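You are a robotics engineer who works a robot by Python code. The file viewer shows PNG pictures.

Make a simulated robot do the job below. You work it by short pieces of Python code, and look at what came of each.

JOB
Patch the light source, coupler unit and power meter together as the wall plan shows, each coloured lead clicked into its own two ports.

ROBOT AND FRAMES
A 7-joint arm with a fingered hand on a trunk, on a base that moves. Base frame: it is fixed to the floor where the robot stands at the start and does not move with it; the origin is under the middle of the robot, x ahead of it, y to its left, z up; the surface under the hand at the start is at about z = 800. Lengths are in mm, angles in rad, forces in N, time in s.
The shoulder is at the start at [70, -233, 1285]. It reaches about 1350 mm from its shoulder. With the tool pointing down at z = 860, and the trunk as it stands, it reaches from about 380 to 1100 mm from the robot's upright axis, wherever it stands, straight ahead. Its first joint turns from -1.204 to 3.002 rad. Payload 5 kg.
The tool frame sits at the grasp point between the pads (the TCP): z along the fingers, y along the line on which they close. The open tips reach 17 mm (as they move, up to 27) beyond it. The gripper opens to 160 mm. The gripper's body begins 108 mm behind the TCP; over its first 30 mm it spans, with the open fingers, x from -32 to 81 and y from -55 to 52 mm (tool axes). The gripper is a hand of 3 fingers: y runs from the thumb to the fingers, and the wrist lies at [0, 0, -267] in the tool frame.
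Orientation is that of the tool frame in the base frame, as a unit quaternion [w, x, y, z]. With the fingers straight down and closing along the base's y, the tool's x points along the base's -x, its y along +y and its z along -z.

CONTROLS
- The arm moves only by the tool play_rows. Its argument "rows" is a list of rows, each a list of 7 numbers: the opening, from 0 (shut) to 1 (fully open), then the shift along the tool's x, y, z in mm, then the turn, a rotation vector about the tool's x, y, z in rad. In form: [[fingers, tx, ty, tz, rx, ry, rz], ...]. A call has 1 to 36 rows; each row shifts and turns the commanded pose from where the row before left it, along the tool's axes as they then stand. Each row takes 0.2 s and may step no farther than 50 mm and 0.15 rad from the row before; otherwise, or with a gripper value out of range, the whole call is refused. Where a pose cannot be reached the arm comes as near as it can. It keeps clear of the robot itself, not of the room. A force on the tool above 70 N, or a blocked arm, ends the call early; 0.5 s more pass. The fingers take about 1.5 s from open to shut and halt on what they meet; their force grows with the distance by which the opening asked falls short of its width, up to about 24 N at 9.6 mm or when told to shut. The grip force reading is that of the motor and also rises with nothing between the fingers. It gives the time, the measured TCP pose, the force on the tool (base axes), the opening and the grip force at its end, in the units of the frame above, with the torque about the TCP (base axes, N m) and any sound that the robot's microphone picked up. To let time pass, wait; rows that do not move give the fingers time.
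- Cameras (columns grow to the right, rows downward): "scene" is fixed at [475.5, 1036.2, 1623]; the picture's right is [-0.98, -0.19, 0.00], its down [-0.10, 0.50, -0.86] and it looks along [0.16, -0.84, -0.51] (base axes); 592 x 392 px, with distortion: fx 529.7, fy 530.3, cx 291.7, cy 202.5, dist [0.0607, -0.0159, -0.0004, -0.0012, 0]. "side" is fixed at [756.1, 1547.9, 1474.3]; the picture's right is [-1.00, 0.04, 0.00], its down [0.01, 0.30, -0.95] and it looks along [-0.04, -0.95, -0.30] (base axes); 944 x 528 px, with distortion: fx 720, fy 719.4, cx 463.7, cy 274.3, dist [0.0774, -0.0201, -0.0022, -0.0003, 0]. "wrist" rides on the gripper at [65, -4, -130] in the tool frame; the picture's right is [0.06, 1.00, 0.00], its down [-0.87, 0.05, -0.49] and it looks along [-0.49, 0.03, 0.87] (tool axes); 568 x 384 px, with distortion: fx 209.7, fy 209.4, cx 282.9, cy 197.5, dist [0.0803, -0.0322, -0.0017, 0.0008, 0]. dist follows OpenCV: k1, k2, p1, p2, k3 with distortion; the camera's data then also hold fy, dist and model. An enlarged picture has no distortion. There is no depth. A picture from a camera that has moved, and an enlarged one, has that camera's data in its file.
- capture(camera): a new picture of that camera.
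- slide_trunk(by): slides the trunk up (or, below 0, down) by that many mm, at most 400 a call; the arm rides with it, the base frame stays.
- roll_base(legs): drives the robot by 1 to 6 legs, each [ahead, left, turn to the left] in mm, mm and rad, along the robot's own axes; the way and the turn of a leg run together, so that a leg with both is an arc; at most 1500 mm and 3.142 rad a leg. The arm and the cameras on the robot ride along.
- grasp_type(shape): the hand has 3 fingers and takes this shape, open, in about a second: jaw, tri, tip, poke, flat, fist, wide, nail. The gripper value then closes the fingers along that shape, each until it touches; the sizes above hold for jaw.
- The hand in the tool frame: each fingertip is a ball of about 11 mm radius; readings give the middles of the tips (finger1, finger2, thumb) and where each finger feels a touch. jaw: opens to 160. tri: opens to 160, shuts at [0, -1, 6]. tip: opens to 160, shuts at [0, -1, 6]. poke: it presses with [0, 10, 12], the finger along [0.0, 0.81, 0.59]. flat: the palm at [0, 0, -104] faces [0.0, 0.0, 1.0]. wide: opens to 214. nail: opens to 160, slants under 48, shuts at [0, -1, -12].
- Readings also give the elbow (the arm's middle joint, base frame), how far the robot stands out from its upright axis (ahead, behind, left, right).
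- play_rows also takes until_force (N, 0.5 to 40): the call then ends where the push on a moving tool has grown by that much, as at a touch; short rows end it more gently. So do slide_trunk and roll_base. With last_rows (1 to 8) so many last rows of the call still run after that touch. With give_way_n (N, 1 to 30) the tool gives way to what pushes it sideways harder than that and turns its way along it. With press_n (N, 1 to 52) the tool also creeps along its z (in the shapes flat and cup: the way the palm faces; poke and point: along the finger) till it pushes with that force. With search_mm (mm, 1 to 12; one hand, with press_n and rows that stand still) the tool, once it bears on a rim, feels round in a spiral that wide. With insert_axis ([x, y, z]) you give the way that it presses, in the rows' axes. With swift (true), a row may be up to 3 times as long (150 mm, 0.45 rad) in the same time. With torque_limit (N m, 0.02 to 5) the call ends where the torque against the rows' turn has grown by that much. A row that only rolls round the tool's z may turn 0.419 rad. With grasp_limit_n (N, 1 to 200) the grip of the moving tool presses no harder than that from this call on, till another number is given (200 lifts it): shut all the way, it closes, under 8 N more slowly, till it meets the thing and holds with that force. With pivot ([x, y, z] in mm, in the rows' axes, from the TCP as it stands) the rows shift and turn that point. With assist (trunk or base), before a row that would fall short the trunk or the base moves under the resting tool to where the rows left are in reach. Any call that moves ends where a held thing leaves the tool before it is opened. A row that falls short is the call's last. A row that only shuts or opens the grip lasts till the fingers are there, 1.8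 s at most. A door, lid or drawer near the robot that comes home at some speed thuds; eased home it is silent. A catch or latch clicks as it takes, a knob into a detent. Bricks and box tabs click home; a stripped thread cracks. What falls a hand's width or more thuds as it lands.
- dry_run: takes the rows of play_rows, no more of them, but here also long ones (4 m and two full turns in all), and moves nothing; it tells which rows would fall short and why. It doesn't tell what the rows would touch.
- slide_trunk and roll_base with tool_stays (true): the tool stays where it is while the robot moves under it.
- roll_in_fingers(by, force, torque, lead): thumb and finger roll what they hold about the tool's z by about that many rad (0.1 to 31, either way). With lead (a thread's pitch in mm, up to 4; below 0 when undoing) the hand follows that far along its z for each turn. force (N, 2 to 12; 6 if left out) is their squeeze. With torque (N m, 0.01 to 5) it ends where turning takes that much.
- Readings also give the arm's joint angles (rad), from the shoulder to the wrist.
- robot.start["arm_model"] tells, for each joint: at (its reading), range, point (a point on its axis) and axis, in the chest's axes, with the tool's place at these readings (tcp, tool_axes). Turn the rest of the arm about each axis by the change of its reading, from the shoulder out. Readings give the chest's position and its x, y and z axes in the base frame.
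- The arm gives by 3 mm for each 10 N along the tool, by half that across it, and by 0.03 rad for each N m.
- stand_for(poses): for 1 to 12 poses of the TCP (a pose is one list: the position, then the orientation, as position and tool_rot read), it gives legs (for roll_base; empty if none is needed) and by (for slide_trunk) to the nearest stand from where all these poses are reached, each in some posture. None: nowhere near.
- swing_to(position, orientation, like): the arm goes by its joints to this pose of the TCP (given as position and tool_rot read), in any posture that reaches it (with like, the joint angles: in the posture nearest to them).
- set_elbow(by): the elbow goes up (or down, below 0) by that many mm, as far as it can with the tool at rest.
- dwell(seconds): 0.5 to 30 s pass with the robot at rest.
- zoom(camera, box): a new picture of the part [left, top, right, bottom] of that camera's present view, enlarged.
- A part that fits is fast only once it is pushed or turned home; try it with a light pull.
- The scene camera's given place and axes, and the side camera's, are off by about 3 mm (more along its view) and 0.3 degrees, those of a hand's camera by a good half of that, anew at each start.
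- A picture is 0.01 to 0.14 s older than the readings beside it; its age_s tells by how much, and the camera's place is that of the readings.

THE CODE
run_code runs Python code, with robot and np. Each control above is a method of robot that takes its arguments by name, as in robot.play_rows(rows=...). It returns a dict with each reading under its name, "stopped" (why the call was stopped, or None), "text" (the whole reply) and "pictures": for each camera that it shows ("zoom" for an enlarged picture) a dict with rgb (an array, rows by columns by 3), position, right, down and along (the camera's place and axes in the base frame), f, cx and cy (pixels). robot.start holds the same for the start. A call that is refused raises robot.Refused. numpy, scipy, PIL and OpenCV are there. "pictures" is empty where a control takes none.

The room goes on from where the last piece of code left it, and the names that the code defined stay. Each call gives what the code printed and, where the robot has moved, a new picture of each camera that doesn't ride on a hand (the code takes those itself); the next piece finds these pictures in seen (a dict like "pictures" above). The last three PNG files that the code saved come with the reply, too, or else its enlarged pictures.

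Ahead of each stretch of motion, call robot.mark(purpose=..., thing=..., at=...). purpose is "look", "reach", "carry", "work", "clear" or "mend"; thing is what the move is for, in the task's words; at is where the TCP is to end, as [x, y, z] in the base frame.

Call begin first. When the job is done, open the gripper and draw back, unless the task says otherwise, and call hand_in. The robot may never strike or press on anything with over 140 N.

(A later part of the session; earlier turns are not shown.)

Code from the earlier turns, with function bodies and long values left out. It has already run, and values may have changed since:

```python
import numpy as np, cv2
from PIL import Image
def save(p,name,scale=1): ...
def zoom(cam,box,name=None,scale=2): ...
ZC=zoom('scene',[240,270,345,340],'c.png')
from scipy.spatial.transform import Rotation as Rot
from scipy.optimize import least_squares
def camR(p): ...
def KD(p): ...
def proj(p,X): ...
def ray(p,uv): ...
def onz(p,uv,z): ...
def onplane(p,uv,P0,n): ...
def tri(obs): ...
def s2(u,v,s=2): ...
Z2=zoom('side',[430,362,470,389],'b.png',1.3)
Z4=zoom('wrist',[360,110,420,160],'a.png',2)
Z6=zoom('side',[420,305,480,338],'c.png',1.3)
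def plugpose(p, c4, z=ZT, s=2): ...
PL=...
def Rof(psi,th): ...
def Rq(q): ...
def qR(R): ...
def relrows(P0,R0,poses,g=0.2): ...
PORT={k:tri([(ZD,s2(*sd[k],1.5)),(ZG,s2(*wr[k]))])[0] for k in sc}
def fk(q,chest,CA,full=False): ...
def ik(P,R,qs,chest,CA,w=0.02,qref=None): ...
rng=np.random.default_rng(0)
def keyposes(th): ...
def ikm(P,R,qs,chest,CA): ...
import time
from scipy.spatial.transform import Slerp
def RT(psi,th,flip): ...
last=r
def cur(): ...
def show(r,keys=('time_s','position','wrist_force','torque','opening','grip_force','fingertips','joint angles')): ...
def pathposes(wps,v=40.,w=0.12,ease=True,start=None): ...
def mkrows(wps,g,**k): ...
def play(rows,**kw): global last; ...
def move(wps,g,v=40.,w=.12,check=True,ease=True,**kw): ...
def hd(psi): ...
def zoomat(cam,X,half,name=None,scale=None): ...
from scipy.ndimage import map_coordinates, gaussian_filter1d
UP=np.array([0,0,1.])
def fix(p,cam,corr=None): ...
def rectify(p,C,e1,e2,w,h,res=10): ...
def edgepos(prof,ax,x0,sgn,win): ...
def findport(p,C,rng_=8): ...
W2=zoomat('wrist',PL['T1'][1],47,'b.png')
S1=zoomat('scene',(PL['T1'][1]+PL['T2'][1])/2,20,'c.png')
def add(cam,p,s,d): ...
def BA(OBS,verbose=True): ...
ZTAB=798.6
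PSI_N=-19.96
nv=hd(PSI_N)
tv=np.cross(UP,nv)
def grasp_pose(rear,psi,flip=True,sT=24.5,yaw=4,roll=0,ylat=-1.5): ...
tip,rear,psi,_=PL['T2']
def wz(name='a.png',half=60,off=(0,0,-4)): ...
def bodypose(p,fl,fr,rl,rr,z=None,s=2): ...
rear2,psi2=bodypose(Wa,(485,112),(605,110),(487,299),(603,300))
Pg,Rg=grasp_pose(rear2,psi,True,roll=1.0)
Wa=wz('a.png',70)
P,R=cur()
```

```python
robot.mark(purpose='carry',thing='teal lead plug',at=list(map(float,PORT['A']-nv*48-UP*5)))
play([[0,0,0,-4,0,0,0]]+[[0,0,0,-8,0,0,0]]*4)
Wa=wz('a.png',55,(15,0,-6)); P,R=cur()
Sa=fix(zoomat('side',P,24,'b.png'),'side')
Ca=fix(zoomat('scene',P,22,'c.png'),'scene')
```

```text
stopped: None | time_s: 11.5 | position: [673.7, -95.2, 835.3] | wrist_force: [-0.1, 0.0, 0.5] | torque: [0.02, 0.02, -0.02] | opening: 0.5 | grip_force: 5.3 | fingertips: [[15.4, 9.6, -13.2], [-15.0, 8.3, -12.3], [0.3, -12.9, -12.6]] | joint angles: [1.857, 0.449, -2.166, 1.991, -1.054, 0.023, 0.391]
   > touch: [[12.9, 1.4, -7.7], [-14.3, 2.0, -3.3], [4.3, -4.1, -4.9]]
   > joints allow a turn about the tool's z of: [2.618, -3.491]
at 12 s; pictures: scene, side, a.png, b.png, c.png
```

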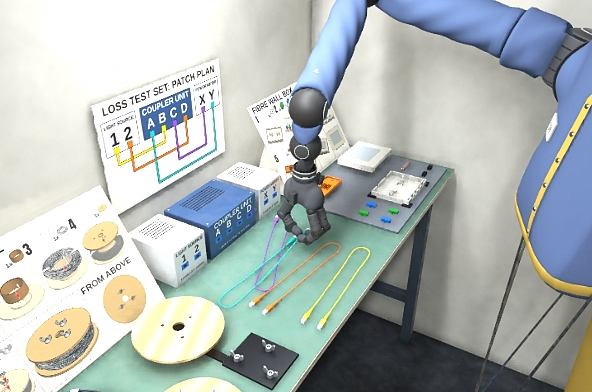

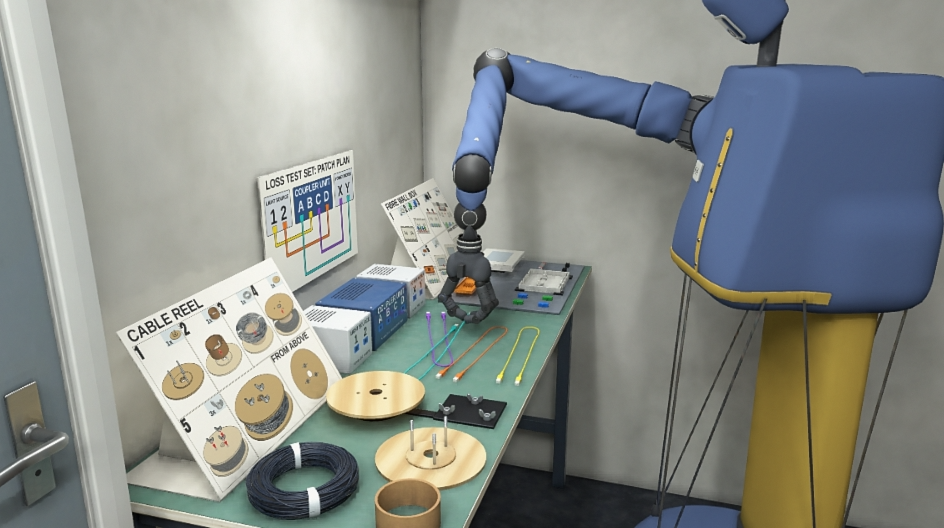

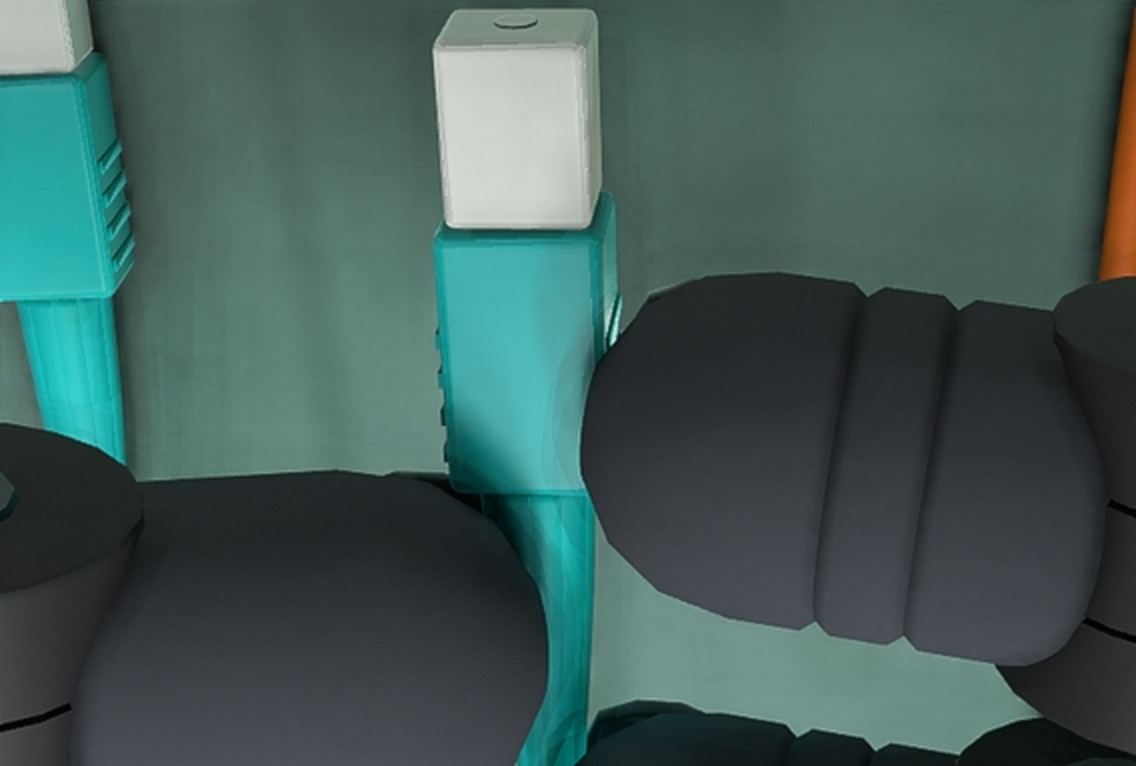

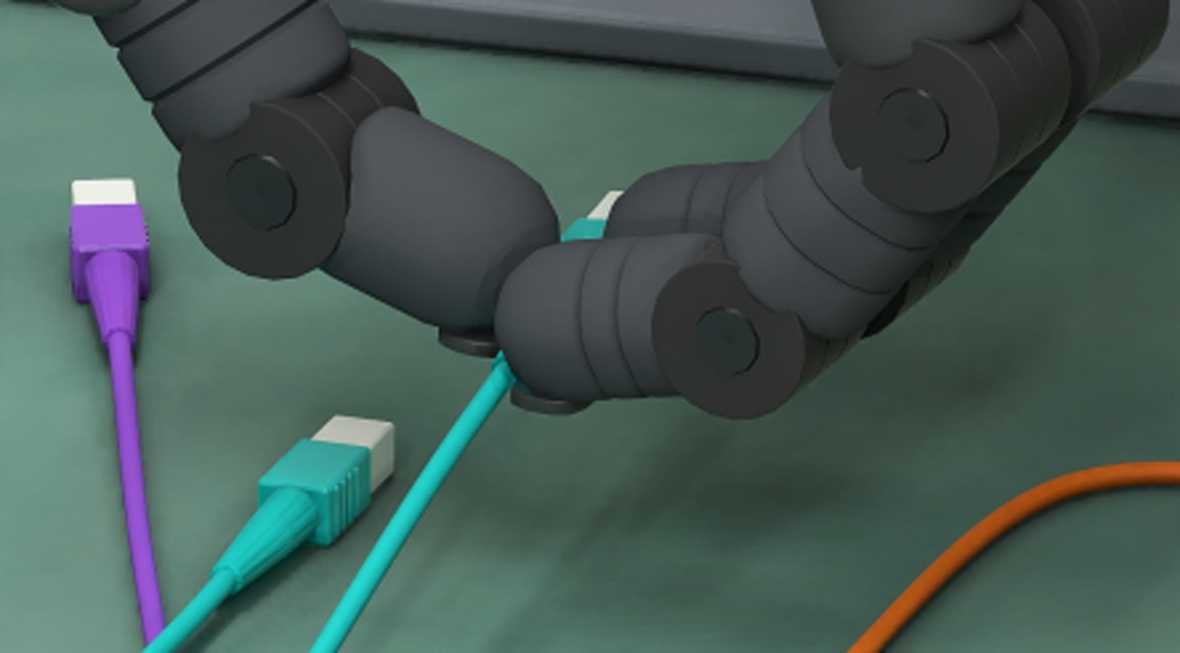

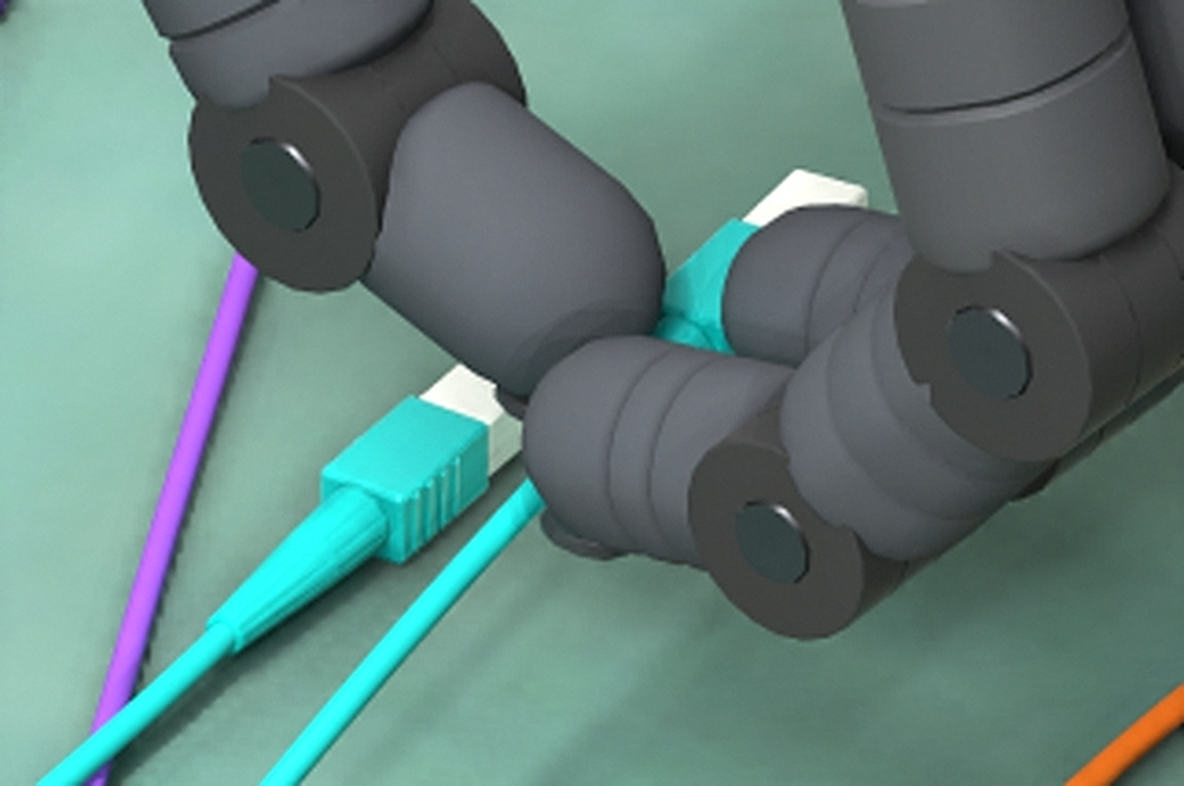

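```python
from PIL import ImageDraw
DIM=dict(nl=11.,nw=4.5,nh=3.7,bl=17.,bw=5.,bh=4.2,rr=.5)
def boxes(D=None):
    D=D or DIM
    return [(np.array([-1.,-D['nw'],-D['nh']]),np.array([D['nl'],D['nw'],D['nh']])),(np.array([-D['bl'],-D['bw'],-D['bh']]),np.array([0,D['bw'],D['bh']]))]
def hitbox(o,X,lo,hi):
    d=X-o; 
    with np.errstate(divide='ignore',invalid='ignore'):
        t1=(lo-o)/d;t2=(hi-o)/d
    tn=np.minimum(t1,t2).max(-1);tf=np.maximum(t1,t2).min(-1); return (tn<tf)&(tn<1-1e-3)
def model_edges(o,D=None,step=.7):
    D=D or DIM; r=D['rr']; out=[]; B=boxes(D)
    for bi,(lo,hi) in enumerate(B):
        for ax in range(3):
            a,b=[i for i in range(3) if i!=ax]
            for sa in (-1,1):
                for sb in (-1,1):
                    ca=(hi if sa>0 else lo)[a]; cb=(hi if sb>0 else lo)[b]
                    va=(o[a]-ca)*sa>0; vb=(o[b]-cb)*sb>0
                    if not(va or vb): continue
                    if bi==0 and ax!=0 and sa<0: continue
                    l0=max(lo[ax],0) if (bi==0 and ax==0) else lo[ax]
                    ts=np.arange(l0+1.,hi[ax]-.9,step)
                    if bi==1 and ax==0: ts=ts[(ts>-5.5)|(va and vb)|(ts<-15.5)] if False else ts
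                    X=np.zeros((len(ts),3));X[:,ax]=ts;X[:,a]=ca-sa*r;X[:,b]=cb-sb*r
                    e=np.zeros(3);e[ax]=1; m=np.zeros(3);m[a]=sa;m[b]=sb;m/=2**.5
                    if va and vb: X=X+m*r; kind=0
                    else:
                        n=np.cross(X-o,e); n/=np.linalg.norm(n,axis=1)[:,None]; n*=np.sign(n@m)[:,None]; X=X+n*r; kind=1
                    ok=~hitbox(o,X,B[1-bi][0]+.1,B[1-bi][1]-.1)
                    if bi==1 and ax==0 and kind==1: ok&=(ts>-6.5)   # ribs
                    if bi==1 and ax!=0 and sa<0: ok&=np.abs(ts)>2.5 if kind==1 else True
                    out+=[(x,e,kind,bi) for x in X[ok]]
    # the seam of nose and body
    for a,b,h1,h2 in ((2,1,D['nh'],D['nw']),(1,2,D['nw'],D['nh'])):
        for s in (-1,1):
            if o[a]*s>h1 and o[0]>0:
                for t in np.arange(-h2+1,h2-.9,step):
                    x=np.zeros(3);x[a]=s*h1;x[b]=t;e=np.zeros(3);e[b]=1; out.append((x,e,1,0))
    return out
def occluders():
    P,R=cur(); ft=np.array(last['fingertips']); S=[]
    for i,f in enumerate(ft):
        sg=np.sign(f[1]) if abs(f[1])>1 else (1 if i<2 else -1)
        j=f+[0,sg*25,-5.6]; k=j+[0,sg*22,-36]
        for u in np.linspace(0,1,6): S.append(P+R@(f+(j-f)*u)); S.append(P+R@(j+(k-j)*u))
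    return np.array(S)
def fitplug(views,X0,R0,D=None,occ=None,rngs=(1.2,.8,.5,.35,.3),fitdim=False,prior=None,xmax=None,draw='c.png'):
    D=dict(D or DIM); X0=np.array(X0,float); R0=np.array(R0)
    for it,rg in enumerate(rngs):
        M=[]
        for vi,p in enumerate(views):
            o=R0.T@(p['position']-X0); E=model_edges(o,D)
            Xm=np.array([e[0] for e in E]);Em=np.array([e[1] for e in E]);kd=np.array([e[2] for e in E]);bi=np.array([e[3] for e in E])
            Xw=X0+Xm@R0.T; uv=proj(p,Xw); d=proj(p,Xw+.1*Em@R0.T)-uv; d/=np.linalg.norm(d,axis=1)[:,None]+1e-9; n=np.c_[-d[:,1],d[:,0]]
            sc_=p['f']/((X0-p['position'])@p['along']); ok=np.ones(len(Xm),bool)
            if xmax is not None: ok&=Xm[:,0]<xmax
            if occ is not None:
                v=Xw-p['position'];L=np.linalg.norm(v,axis=1);v/=L[:,None]; c=occ-p['position']; t=v@c.T
                ok&=~((((c**2).sum(1)[None]-t**2)<12.0**2)&(t<L[:,None]+6)).any(1)
            s=np.linspace(-1,1,41)*max(rg*sc_,1.8); Q=uv[:,None]+n[:,None]*s[None,:,None]; H,W=p['rgb'].shape[:2]
            ok&=(Q[...,0].min(1)>2)&(Q[...,0].max(1)<W-3)&(Q[...,1].min(1)>2)&(Q[...,1].max(1)<H-3)
            im=cv2.GaussianBlur(p['rgb'].astype(np.float32),(0,0),.8)
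            sm=lambda Q: np.stack([map_coordinates(im[...,c],[Q[...,1],Q[...,0]],order=1,mode='nearest') for c in range(3)],-1)
            g=np.linalg.norm(sm(Q+.5*n[:,None])-sm(Q-.5*n[:,None]),axis=-1)
            j=(g*np.exp(-.5*(s/s[-1]/.9)**2)).argmax(1); 
            for i in range(len(j)):
                while 0<j[i]<40 and max(g[i,j[i]-1],g[i,j[i]+1])>g[i,j[i]]: j[i]+=1 if g[i,j[i]+1]>g[i,j[i]-1] else -1
            gm=g[np.arange(len(j)),j]; ok&=(j>0)&(j<40)&(gm>4)
            wgt=np.where(kd==1,1,.5)*np.minimum(1,gm/20)**.5*(1 if sc_>4 else .7)
            M.append((p,Xm[ok],(uv+n*s[j][:,None])[ok],n[ok],wgt[ok],sc_,bi[ok]))
        def f(x):
            R=R0@Rot.from_rotvec(x[3:6]).as_matrix(); r_=[]
            for p,Xm,q,n,w_,sc_,bi in M:
                if len(Xm)==0: continue
                if fitdim: Xm=Xm*np.where(bi[:,None]==0,1+x[6:9],1+x[9:12])
                r_.append(((proj(p,X0+x[:3]+Xm@R.T)-q)*n).sum(1)/sc_*w_/.1)
            if prior is not None: r_.append(prior(X0+x[:3],R))
            r_.append(x[:3]*.3); r_.append(x[3:]*3)
            return np.concatenate(r_)
        s_=least_squares(f,np.zeros(12 if fitdim else 6),loss='cauchy',f_scale=1.5 if it>1 else 3,diff_step=None,x_scale=np.r_[1,1,1,[.05]*(9 if fitdim else 3)]); x=s_.x
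        X0=X0+x[:3];R0=R0@Rot.from_rotvec(x[3:6]).as_matrix()
        if fitdim:
            for k,v in zip(['nl','nw','nh','bl','bw','bh'],x[6:]): D[k]*=1+v
    print('fit n',[len(m[1]) for m in M],'med res %.3f'%(np.median(np.abs(s_.fun))*.1), {k:round(v,2) for k,v in D.items()} if fitdim else '')
    if draw:
        tiles=[]
        for p,m in zip(views,M):
            c=proj(p,X0-R0[:,0]*1)[0]; h=20*m[5]; S=520/(2*h)
            im=Image.fromarray(p['rgb']).transform((520,520),Image.AFFINE,(1/S,0,c[0]-h+.5,0,1/S,c[1]-h+.5),Image.BICUBIC); dr=ImageDraw.Draw(im)
            E=model_edges(R0.T@(p['position']-X0),D)
            for u in (proj(p,X0+np.array([e[0] for e in E])@R0.T)-c+h)*S: dr.point([u[0],u[1]],fill=(0,0,0))
            if len(m[1]):
                for u in (proj(p,X0+m[1]@R0.T)-c+h)*S: dr.ellipse([u[0]-1,u[1]-1,u[0]+1,u[1]+1],fill=(255,0,0))
            tiles.append(np.array(im))
        Image.fromarray(np.hstack(tiles)).save(draw)
    return X0,R0
def ypr(R): 
    a=np.degrees(Rot.from_matrix(R).as_euler('ZYX')); return a*[1,-1,1]   # heading, nose-up pitch, roll (left side up)
def Rypr(y,p=0,r=0): return Rot.from_euler('ZYX',[y,-p,r],degrees=True).as_matrix()
tip1,rear1,psi1,_=PL['T1']
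X,Rp=fitplug([fix(W2,'wrist'),fix(S1,'scene'),fix(Z6,'side')],rear1+hd(psi1)*16.8-UP*4.2,Rypr(psi1),fitdim=True,draw='a.png'); print(X,ypr(Rp))
tip1,rear1,psi1,_=PL['O2']
X,Rp=fitplug([fix(Z4,'wrist'),fix(ZC,'scene'),fix(Z2,'side')],rear1+hd(psi1)*16.8-UP*4.2,Rypr(psi1),fitdim=True,draw='b.png'); print(X,ypr(Rp))
P,R=cur()
X,Rp=fitplug([Wa,Ca,Sa],P+R@[25,-3,-5],Rypr(-112,0,-8),occ=occluders(),rngs=(2,1.5,1,.8,.5,.3,.3)); print(X,ypr(Rp),R.T@(X-P),ypr(R@np.diag([1,-1,-1])))
```

```text
fit n [141, 134, 127] med res 0.065 {'nl': np.float64(10.86), 'nw': np.float64(4.27), 'nh': np.float64(3.48), 'bl': np.float64(17.08), 'bw': np.float64(4.96), 'bh': np.float64(3.88), 'rr': 0.5}
[ 699.67 -136.46  802.87] [-111.7    -1.74    1.08]
fit n [128, 155, 131] med res 0.057 {'nl': np.float64(10.66), 'nw': np.float64(4.29), 'nh': np.float64(3.44), 'bl': np.float64(17.16), 'bw': np.float64(4.94), 'bh': np.float64(3.99), 'rr': 0.5}
[706.93 159.39 802.94] [63.83 -0.26  0.03]
fit n [112, 7, 0] med res 0.077 
[ 664.46 -119.86  839.25] [-112.4    -2.16   -1.46] [26.12 -3.33 -4.  ] [-117.58   -0.29    1.51]
at 12 s; pictures: a.png, b.png, c.png
```

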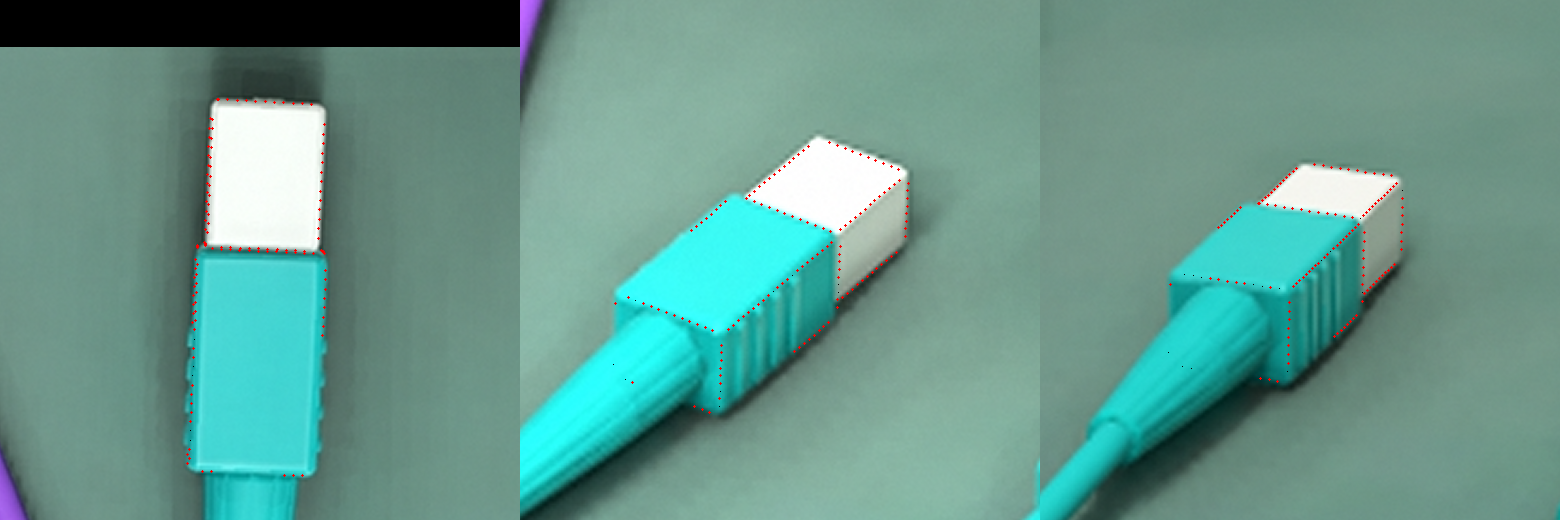

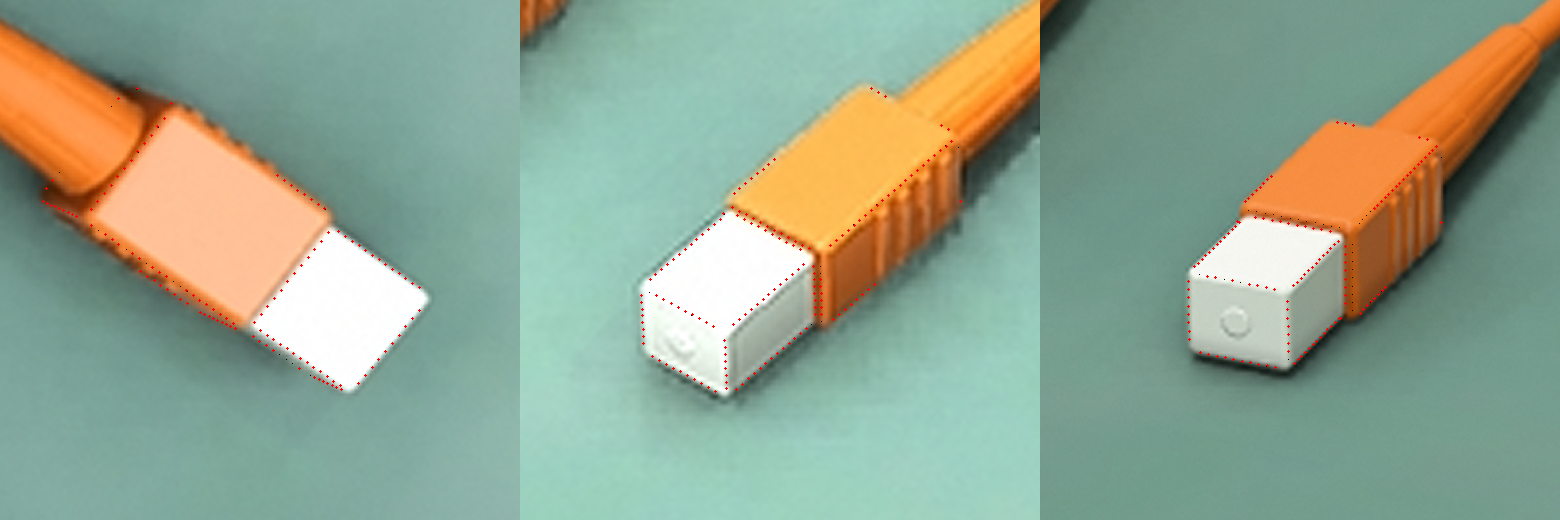

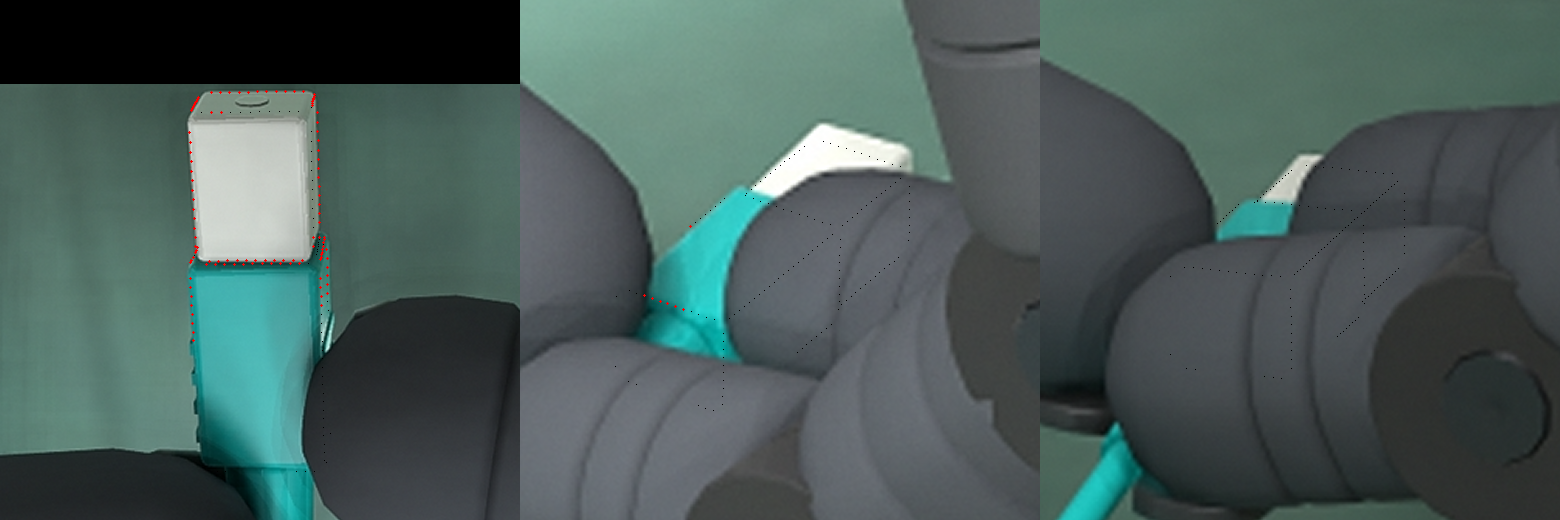

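```python
DIM.update(nl=10.85,nw=4.3,nh=3.5,bl=17.1,bw=4.97,bh=3.97)
def fingermask(p):
    f=p['rgb'].astype(float); mx=f.max(-1); m=(np.abs(f[...,1]-f[...,0])<9)&(np.abs(f[...,2]-f[...,1])<22)&(mx<128)&(f[...,2]>=f[...,1]-4)
    m=cv2.morphologyEx(m.astype(np.uint8),cv2.MORPH_OPEN,np.ones((5,5),np.uint8)); return cv2.dilate(m,np.ones((7,7),np.uint8))>0
def prep(p):
    if 'blur' not in p: p['blur']=cv2.GaussianBlur(p['rgb'].astype(np.float32),(0,0),.8); p['fm']=fingermask(p)
    return p
def pj(p,X):
    Xc=(X-p['position'])@np.array([p['right'],p['down'],p['along']]).T; return Xc[:,:2]/Xc[:,2:]*p['f']+[p['cx'],p['cy']]
def fit1(views,X0,R0,rngs,xmax=None,prior=None):
    X0=np.array(X0,float); R0=np.array(R0)
    for it,rg in enumerate(rngs):
        M=[]
        for p in views:
            prep(p); E=model_edges(R0.T@(p['position']-X0))
            Xm=np.array([e[0] for e in E]);Em=np.array([e[1] for e in E]);kd=np.array([e[2] for e in E])
            Xw=X0+Xm@R0.T; uv=pj(p,Xw); d=pj(p,Xw+.1*Em@R0.T)-uv; d/=np.linalg.norm(d,axis=1)[:,None]+1e-9; n=np.c_[-d[:,1],d[:,0]]
            sc_=p['f']/((X0-p['position'])@p['along']); ok=np.ones(len(Xm),bool)
            if xmax is not None: ok&=Xm[:,0]<xmax
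            s=np.linspace(-1,1,41)*max(rg*sc_,1.8); Q=uv[:,None]+n[:,None]*s[None,:,None]; H,W=p['rgb'].shape[:2]
            ok&=(Q[...,0].min(1)>2)&(Q[...,0].max(1)<W-3)&(Q[...,1].min(1)>2)&(Q[...,1].max(1)<H-3)
            sm=lambda Q: cv2.remap(p['blur'],Q[...,0].astype(np.float32),Q[...,1].astype(np.float32),cv2.INTER_LINEAR)
            g=np.linalg.norm(sm(Q+.5*n[:,None])-sm(Q-.5*n[:,None]),axis=-1)
            j=(g*np.exp(-.5*(s/s[-1]/.9)**2)).argmax(1)
            for i in range(len(j)):
                while 0<j[i]<40 and max(g[i,j[i]-1],g[i,j[i]+1])>g[i,j[i]]: j[i]+=1 if g[i,j[i]+1]>g[i,j[i]-1] else -1
            gm=g[np.arange(len(j)),j]; ok&=(j>0)&(j<40)&(gm>3); q=uv+n*s[j][:,None]
            for z in (uv,q): ok&=~p['fm'][np.clip(z[:,1].round().astype(int),0,H-1),np.clip(z[:,0].round().astype(int),0,W-1)]
            wgt=np.where(kd==1,1,.6)*np.minimum(1,gm/20)**.5*(1 if sc_>4 else .7)
            M.append((p,Xm[ok],q[ok],n[ok],wgt[ok],sc_))
        def f(x):
            R=R0@Rot.from_rotvec(x[3:6]).as_matrix(); r_=[((pj(p,X0+x[:3]+Xm@R.T)-q)*n).sum(1)/sc_*w_/.1 for p,Xm,q,n,w_,sc_ in M if len(Xm)]
            if prior is not None: r_.append(prior(X0+x[:3],R))
            return np.concatenate(r_+[x[:3]*.3,x[3:]*3])
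        s_=least_squares(f,np.zeros(6),loss='cauchy',f_scale=1.5 if rg<.7 else 3,x_scale=[1,1,1,.05,.05,.05],max_nfev=15); x=s_.x
        X0=X0+x[:3];R0=R0@Rot.from_rotvec(x[3:6]).as_matrix()
    score=sum((w_*np.exp(-.5*(((pj(p,X0+Xm@R0.T)-q)*n).sum(1)/sc_/.13)**2)).sum() for p,Xm,q,n,w_,sc_ in M if len(Xm))
    return score,X0,R0,M
def drawfit(views,X0,R0,M,name,extra=None):
    tiles=[]
    for p,m in zip(views,M):
        c=pj(p,(X0+R0[:,0]*2)[None])[0]; h=21*m[5]; S=520/(2*h)
        im=Image.fromarray(p['rgb']).transform((520,520),Image.AFFINE,(1/S,0,c[0]-h+.5,0,1/S,c[1]-h+.5),Image.BICUBIC); dr=ImageDraw.Draw(im)
        E=model_edges(R0.T@(p['position']-X0))
        for u in (pj(p,X0+np.array([e[0] for e in E])@R0.T)-c+h)*S: dr.point([u[0],u[1]],fill=(0,0,0))
        if len(m[1]):
            for u in (pj(p,X0+m[1]@R0.T)-c+h)*S: dr.ellipse([u[0]-1,u[1]-1,u[0]+1,u[1]+1],fill=(255,0,0))
        if extra is not None:
            for u in (pj(p,extra)-c+h)*S: dr.ellipse([u[0]-1.5,u[1]-1.5,u[0]+1.5,u[1]+1.5],fill=(255,255,0))
        tiles.append(np.array(im))
    Image.fromarray(np.hstack(tiles)).save(name)
def fitms(views,X0,R0,n=14,sp=1.,sa=6.,draw='c.png',extra=None,**k):
    res=[]
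    for i in range(n):
        dX=rng.normal(0,sp,3)*(i>0); dR=Rot.from_rotvec(np.radians(rng.normal(0,sa,3))*(i>0)).as_matrix()
        res.append(fit1(views,X0+dX,R0@dR,(1.5,1,.6,.4,.3),**k))
    res.sort(key=lambda r:-r[0]); b=fit1(views,res[0][1],res[0][2],(.4,.3,.3),**k)
    for s_,X,R,M in res[:3]: print('   %.0f'%s_,X,ypr(R))
    print('best %.0f'%b[0],b[1],ypr(b[2]),[len(m[1]) for m in b[3]])
    if draw: drawfit(views,b[1],b[2],b[3],draw,extra)
    return b[1],b[2]
t0=time.time()
P,R=cur()
X,Rp=fitms([Wa,Ca,Sa],P+R@[26,-3.3,-5],Rypr(-112,2,-6)); print(R.T@(X-P),time.time()-t0)
X,Rp=fitms([Wa],P+R@[26,-3.3,-5],Rypr(-112,2,-6),draw='b.png'); print(R.T@(X-P),time.time()-t0)
```

```text
126 [ 664.29 -120.2   839.62] [-112.23    2.85   -4.23]
   126 [ 664.3  -120.2   839.63] [-112.34    2.96   -4.29]
   125 [ 664.32 -120.12  839.65] [-112.      1.57   -4.41]
best 122 [ 664.31 -120.16  839.64] [-112.11    2.23   -4.4 ] [125, 34, 25]
[26.45 -3.35 -4.38] 4.122668981552124
   86 [ 664.29 -120.23  839.52] [-112.21    4.26   -4.4 ]
   86 [ 664.3  -120.21  839.53] [-112.19    3.92   -4.42]
   86 [ 664.29 -120.24  839.53] [-112.27    4.27   -4.46]
best 86 [ 664.29 -120.24  839.59] [-112.22    4.03   -4.36] [129]
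[26.53 -3.36 -4.34] 5.80902361869812
at 12 s; pictures: c.png, b.png
```

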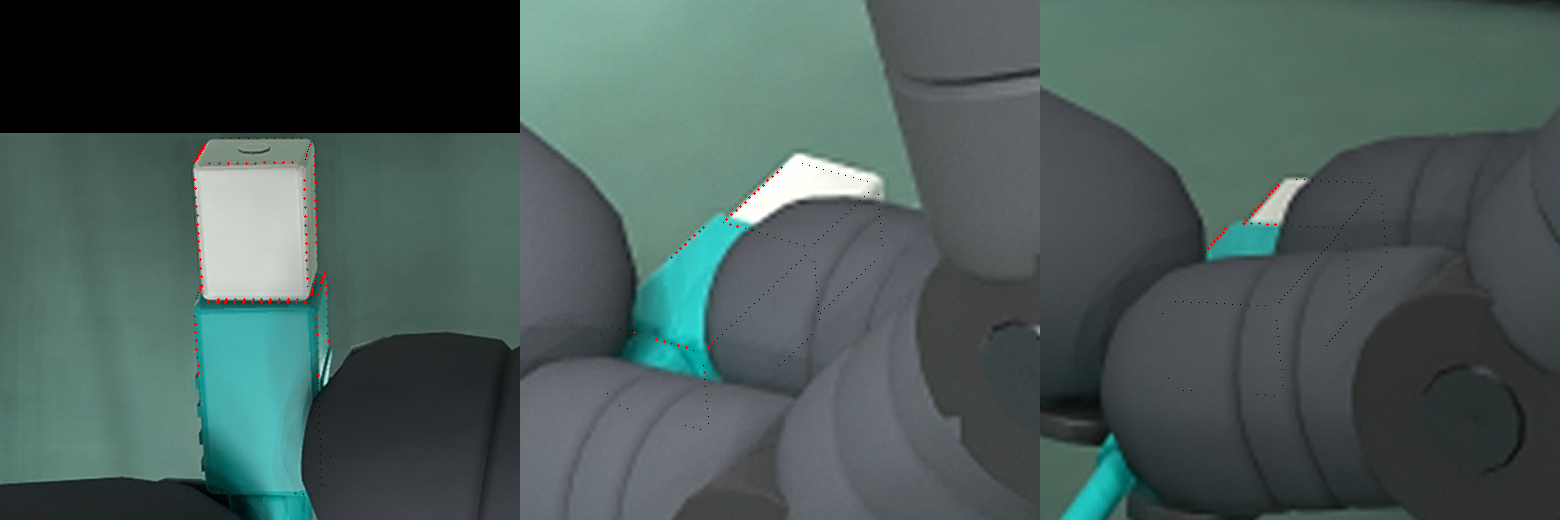

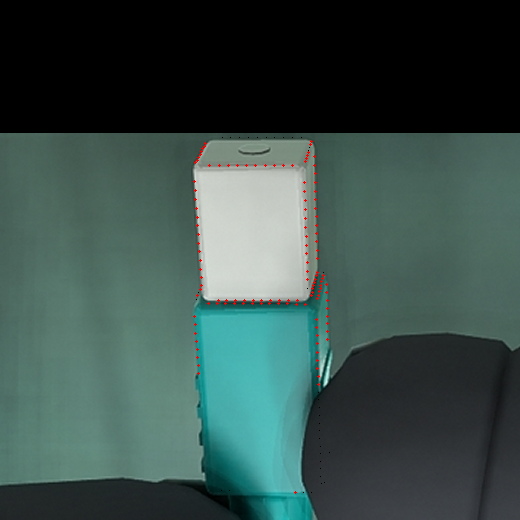

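```python
def setheld(X,Rp):
    global HX,HR
    P,R=cur(); HX=R.T@(X-P); HR=R.T@Rp
setheld(np.array([664.3,-120.2,839.62]),Rypr(-112.2,3,-4.4))
def toolfor(Xp,Rp):
    R=Rp@HR.T; return Xp-R@HX,R
RN=Rypr(PSI_N)
def at_port(k,gap,dt=0,dz=0,Rp=None):   # gap: body's front to the face
    return toolfor(PORT[k]-nv*gap+tv*dt+UP*dz,RN if Rp is None else Rp)
def look(k=None,draw='c.png',n=8,cams=('wrist','scene','side'),xmax=None,sp=.7,sa=3,raw=None):
    P,R=cur(); X0=P+R@HX; R0=R@HR
    V=[fix(zoomat(c,X0+R0[:,0]*(4 if c=='wrist' else 6),{'wrist':50,'scene':30,'side':45}[c],(raw or {}).get(c)),c) for c in cams]
    ex=None
    if k: ex=np.array([PORT[k]+tv*a+UP*b for a,b in [(5,4.2),(-5,4.2),(5,-4.2),(-5,-4.2),(12,7.5),(-12,7.5),(12,-7.5),(-12,-7.5)]])
    X,Rp=fitms(V,X0,R0,n=n,sp=sp,sa=sa,draw=draw,extra=ex,xmax=xmax); setheld(X,Rp)
    print('in hand',HX,ypr(Rot.from_matrix(np.diag([1,-1,-1]) if HX[0]>0 else np.diag([-1,1,-1])).as_matrix()@HR))
    if k:
        tipx=X+Rp[:,0]*DIM['nl']; d=tipx-PORT[k]; print('tip-port n,t,z',np.array([d@nv,d@tv,d[2]]),'angles',ypr(Rp)-[PSI_N,0,0])
    return V
Pe,Re=at_port('A',20)
P,R=cur(); Rm=Slerp([0,1],Rot.from_matrix([R,Re]))(.55).as_matrix()
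Pm=(P+Pe)/2+[0,0,14]-nv*8
Pq,_=at_port('A',34,dz=3)
robot.mark(purpose='carry',thing='teal lead plug',at=list(map(float,Pe)))
move([(Pm,Rm),(Pq,Re),(Pe,Re)],0,v=22,w=.12,grasp_limit_n=14)
V=look('A',raw={'wrist':'a.png','scene':'b.png'})
```

```text
stopped: None | time_s: 15.4 | position: [832.6, -16.6, 843.8] | wrist_force: [0.2, 0.2, -0.8] | torque: [0.0, 0.02, 0.05] | opening: 0.0 | grip_force: 14.1 | fingertips: [[15.4, 9.6, -13.2], [-15.1, 7.8, -11.6], [0.3, -12.9, -12.6]] | joint angles: [1.852, 0.278, -2.22, 1.555, -0.894, 0.323, -1.398]
   > touch: [[13.9, 1.6, -5.8], [-13.5, 1.8, -3.0], [4.2, -5.7, -3.3]]
   > joints allow a turn about the tool's z of: [4.538, -1.745]
   err [-1.55 -0.56  0.41] [ 0.05  0.15 -0.08] rows 17
   44 [856.77 -24.24 845.66] [-24.02  -1.42   4.03]
   43 [856.7  -24.19 845.95] [-21.91  -1.74   3.28]
   43 [856.73 -24.19 845.87] [-22.42  -1.56   3.27]
best 45 [856.74 -24.2  845.59] [-22.71   0.12   2.17] [43, 7, 12]
in hand [24.9  -3.71 -3.12] [ 2.83  3.7  -3.6 ]
tip-port n,t,z [-12.04  -1.    -0.74] angles [-2.75  0.12  2.17]
at 15 s; pictures: scene, side, a.png, b.png, c.png
```

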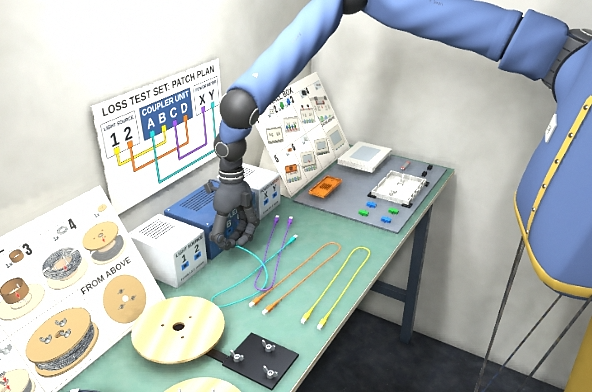

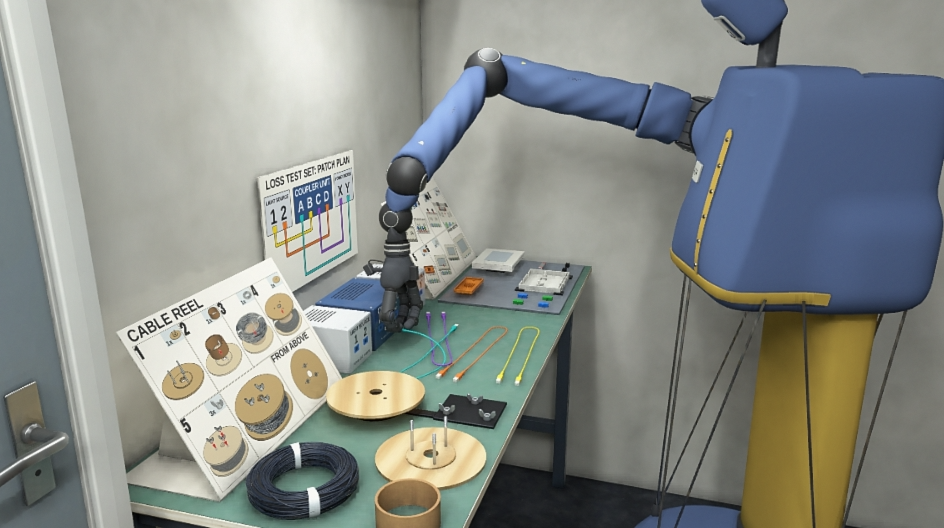

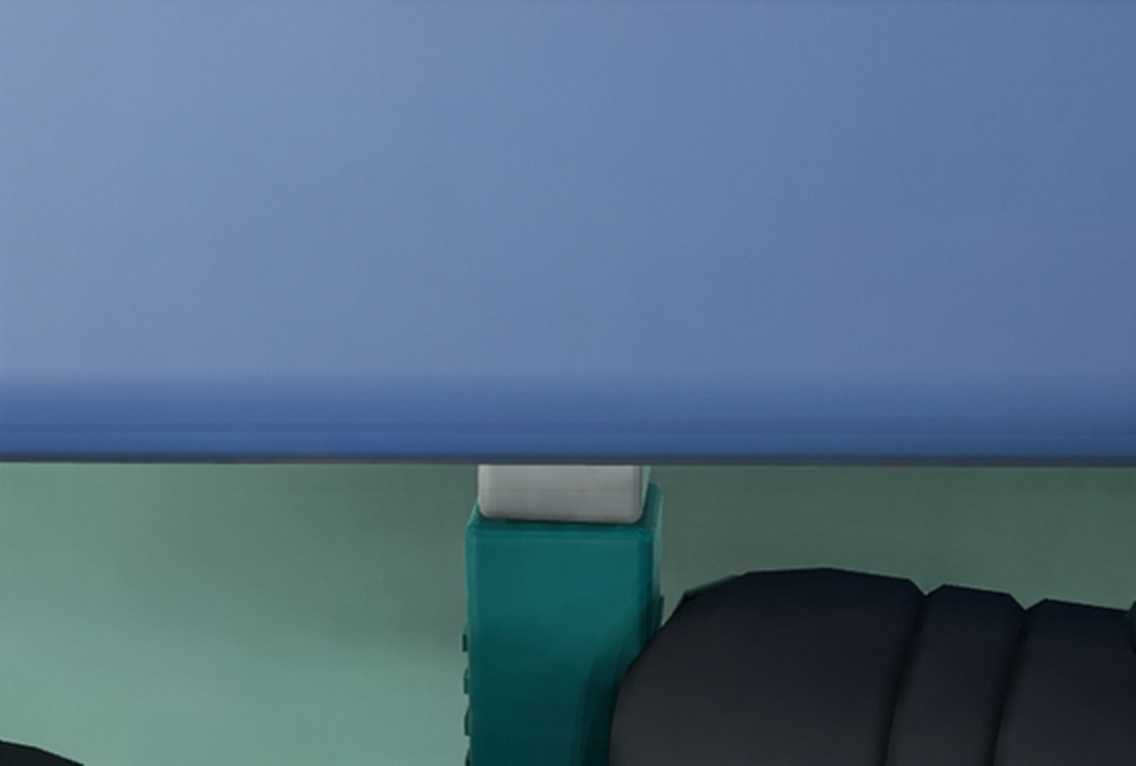

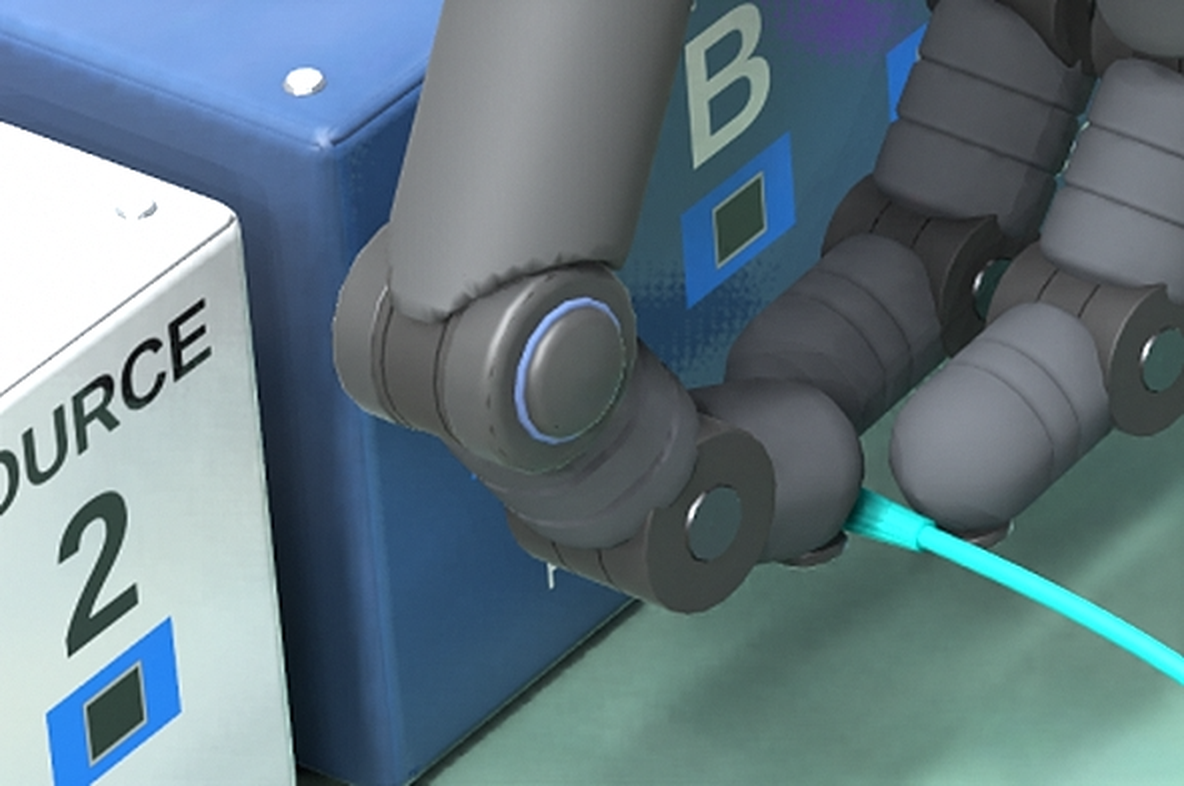

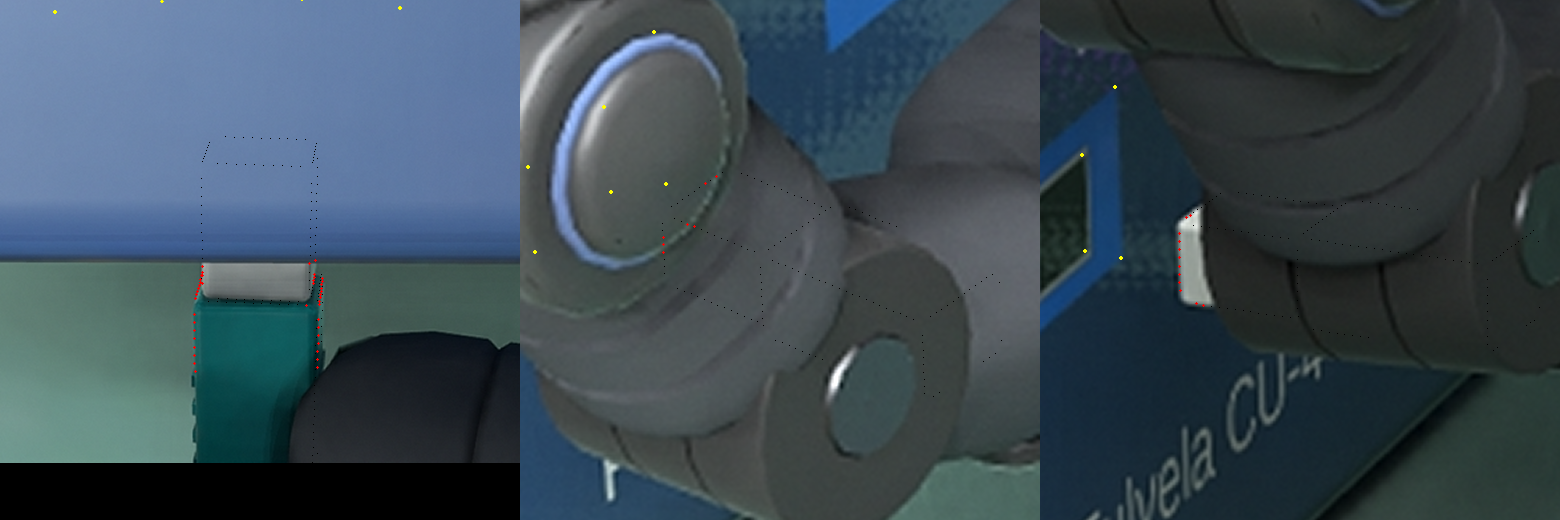

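```python
_me=model_edges
BOOT=dict(x0=-17.1,x1=-42.3,r0=3.6,r1=2.1)
def model_edges(o,D=None,step=.7):
    out=[e for e in _me(o,D,step)]
    B=boxes(); 
    # drop body edges hidden by the boot
    def hid(X):
        v=X-o; v/=np.linalg.norm(v); xs=np.linspace(BOOT['x0']-1,BOOT['x1'],12); C=np.c_[xs,0*xs,0*xs]; rr=np.interp(-xs,[-BOOT['x0'],-BOOT['x1']],[BOOT['r0'],BOOT['r1']])
        t=(C-o)@v; return ((np.linalg.norm(C-o-t[:,None]*v,axis=1)<rr+.3)&(t<np.linalg.norm(X-o))).any()
    if o[0]<-17: out=[e for e in out if not(e[0][0]<-16 and hid(e[0]))]
    xs=np.arange(BOOT['x0']-1.5,BOOT['x1']+.5,-step*1.2); rr=np.interp(-xs,[-BOOT['x0'],-BOOT['x1']],[BOOT['r0'],BOOT['r1']])
    n=np.array([0,-o[2],o[1]]); n/=np.linalg.norm(n); k=(BOOT['r0']-BOOT['r1'])/(BOOT['x0']-BOOT['x1'])
    for s in (-1,1):
        X=np.c_[xs,0*xs,0*xs]+s*rr[:,None]*n; ok=~hitbox(o,X,B[1][0]-.3,B[1][1]+.3); e=np.array([1.,0,0])+s*k*n
        out+=[(x,e,1,2) for x in X[ok]]
    return out
tip1,rear1,psi1,_=PL['T1']
X,Rp=fitms([fix(W2,'wrist'),fix(S1,'scene'),fix(Z6,'side')],rear1+hd(psi1)*16.8-UP*4.2,Rypr(psi1),n=2,sp=.3,sa=1,draw='a.png')
P,R=cur(); X0=P+R@HX; R0=R@HR
V=[fix(zoomat('wrist',X0-R0[:,0]*14,66,'b.png'),'wrist'),fix(zoomat('scene',X0-R0[:,0]*25,30),'scene'),fix(zoomat('side',X0-R0[:,0]*10,30,'c.png'),'side')]
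```

```text
374 [ 699.68 -136.42  802.87] [-111.73   -1.87    0.94]
   372 [ 699.67 -136.43  802.87] [-111.73   -1.86    0.95]
best 373 [ 699.67 -136.42  802.88] [-111.74   -1.85    0.9 ] [181, 188, 187]
at 15 s; pictures: a.png, b.png, c.png
```

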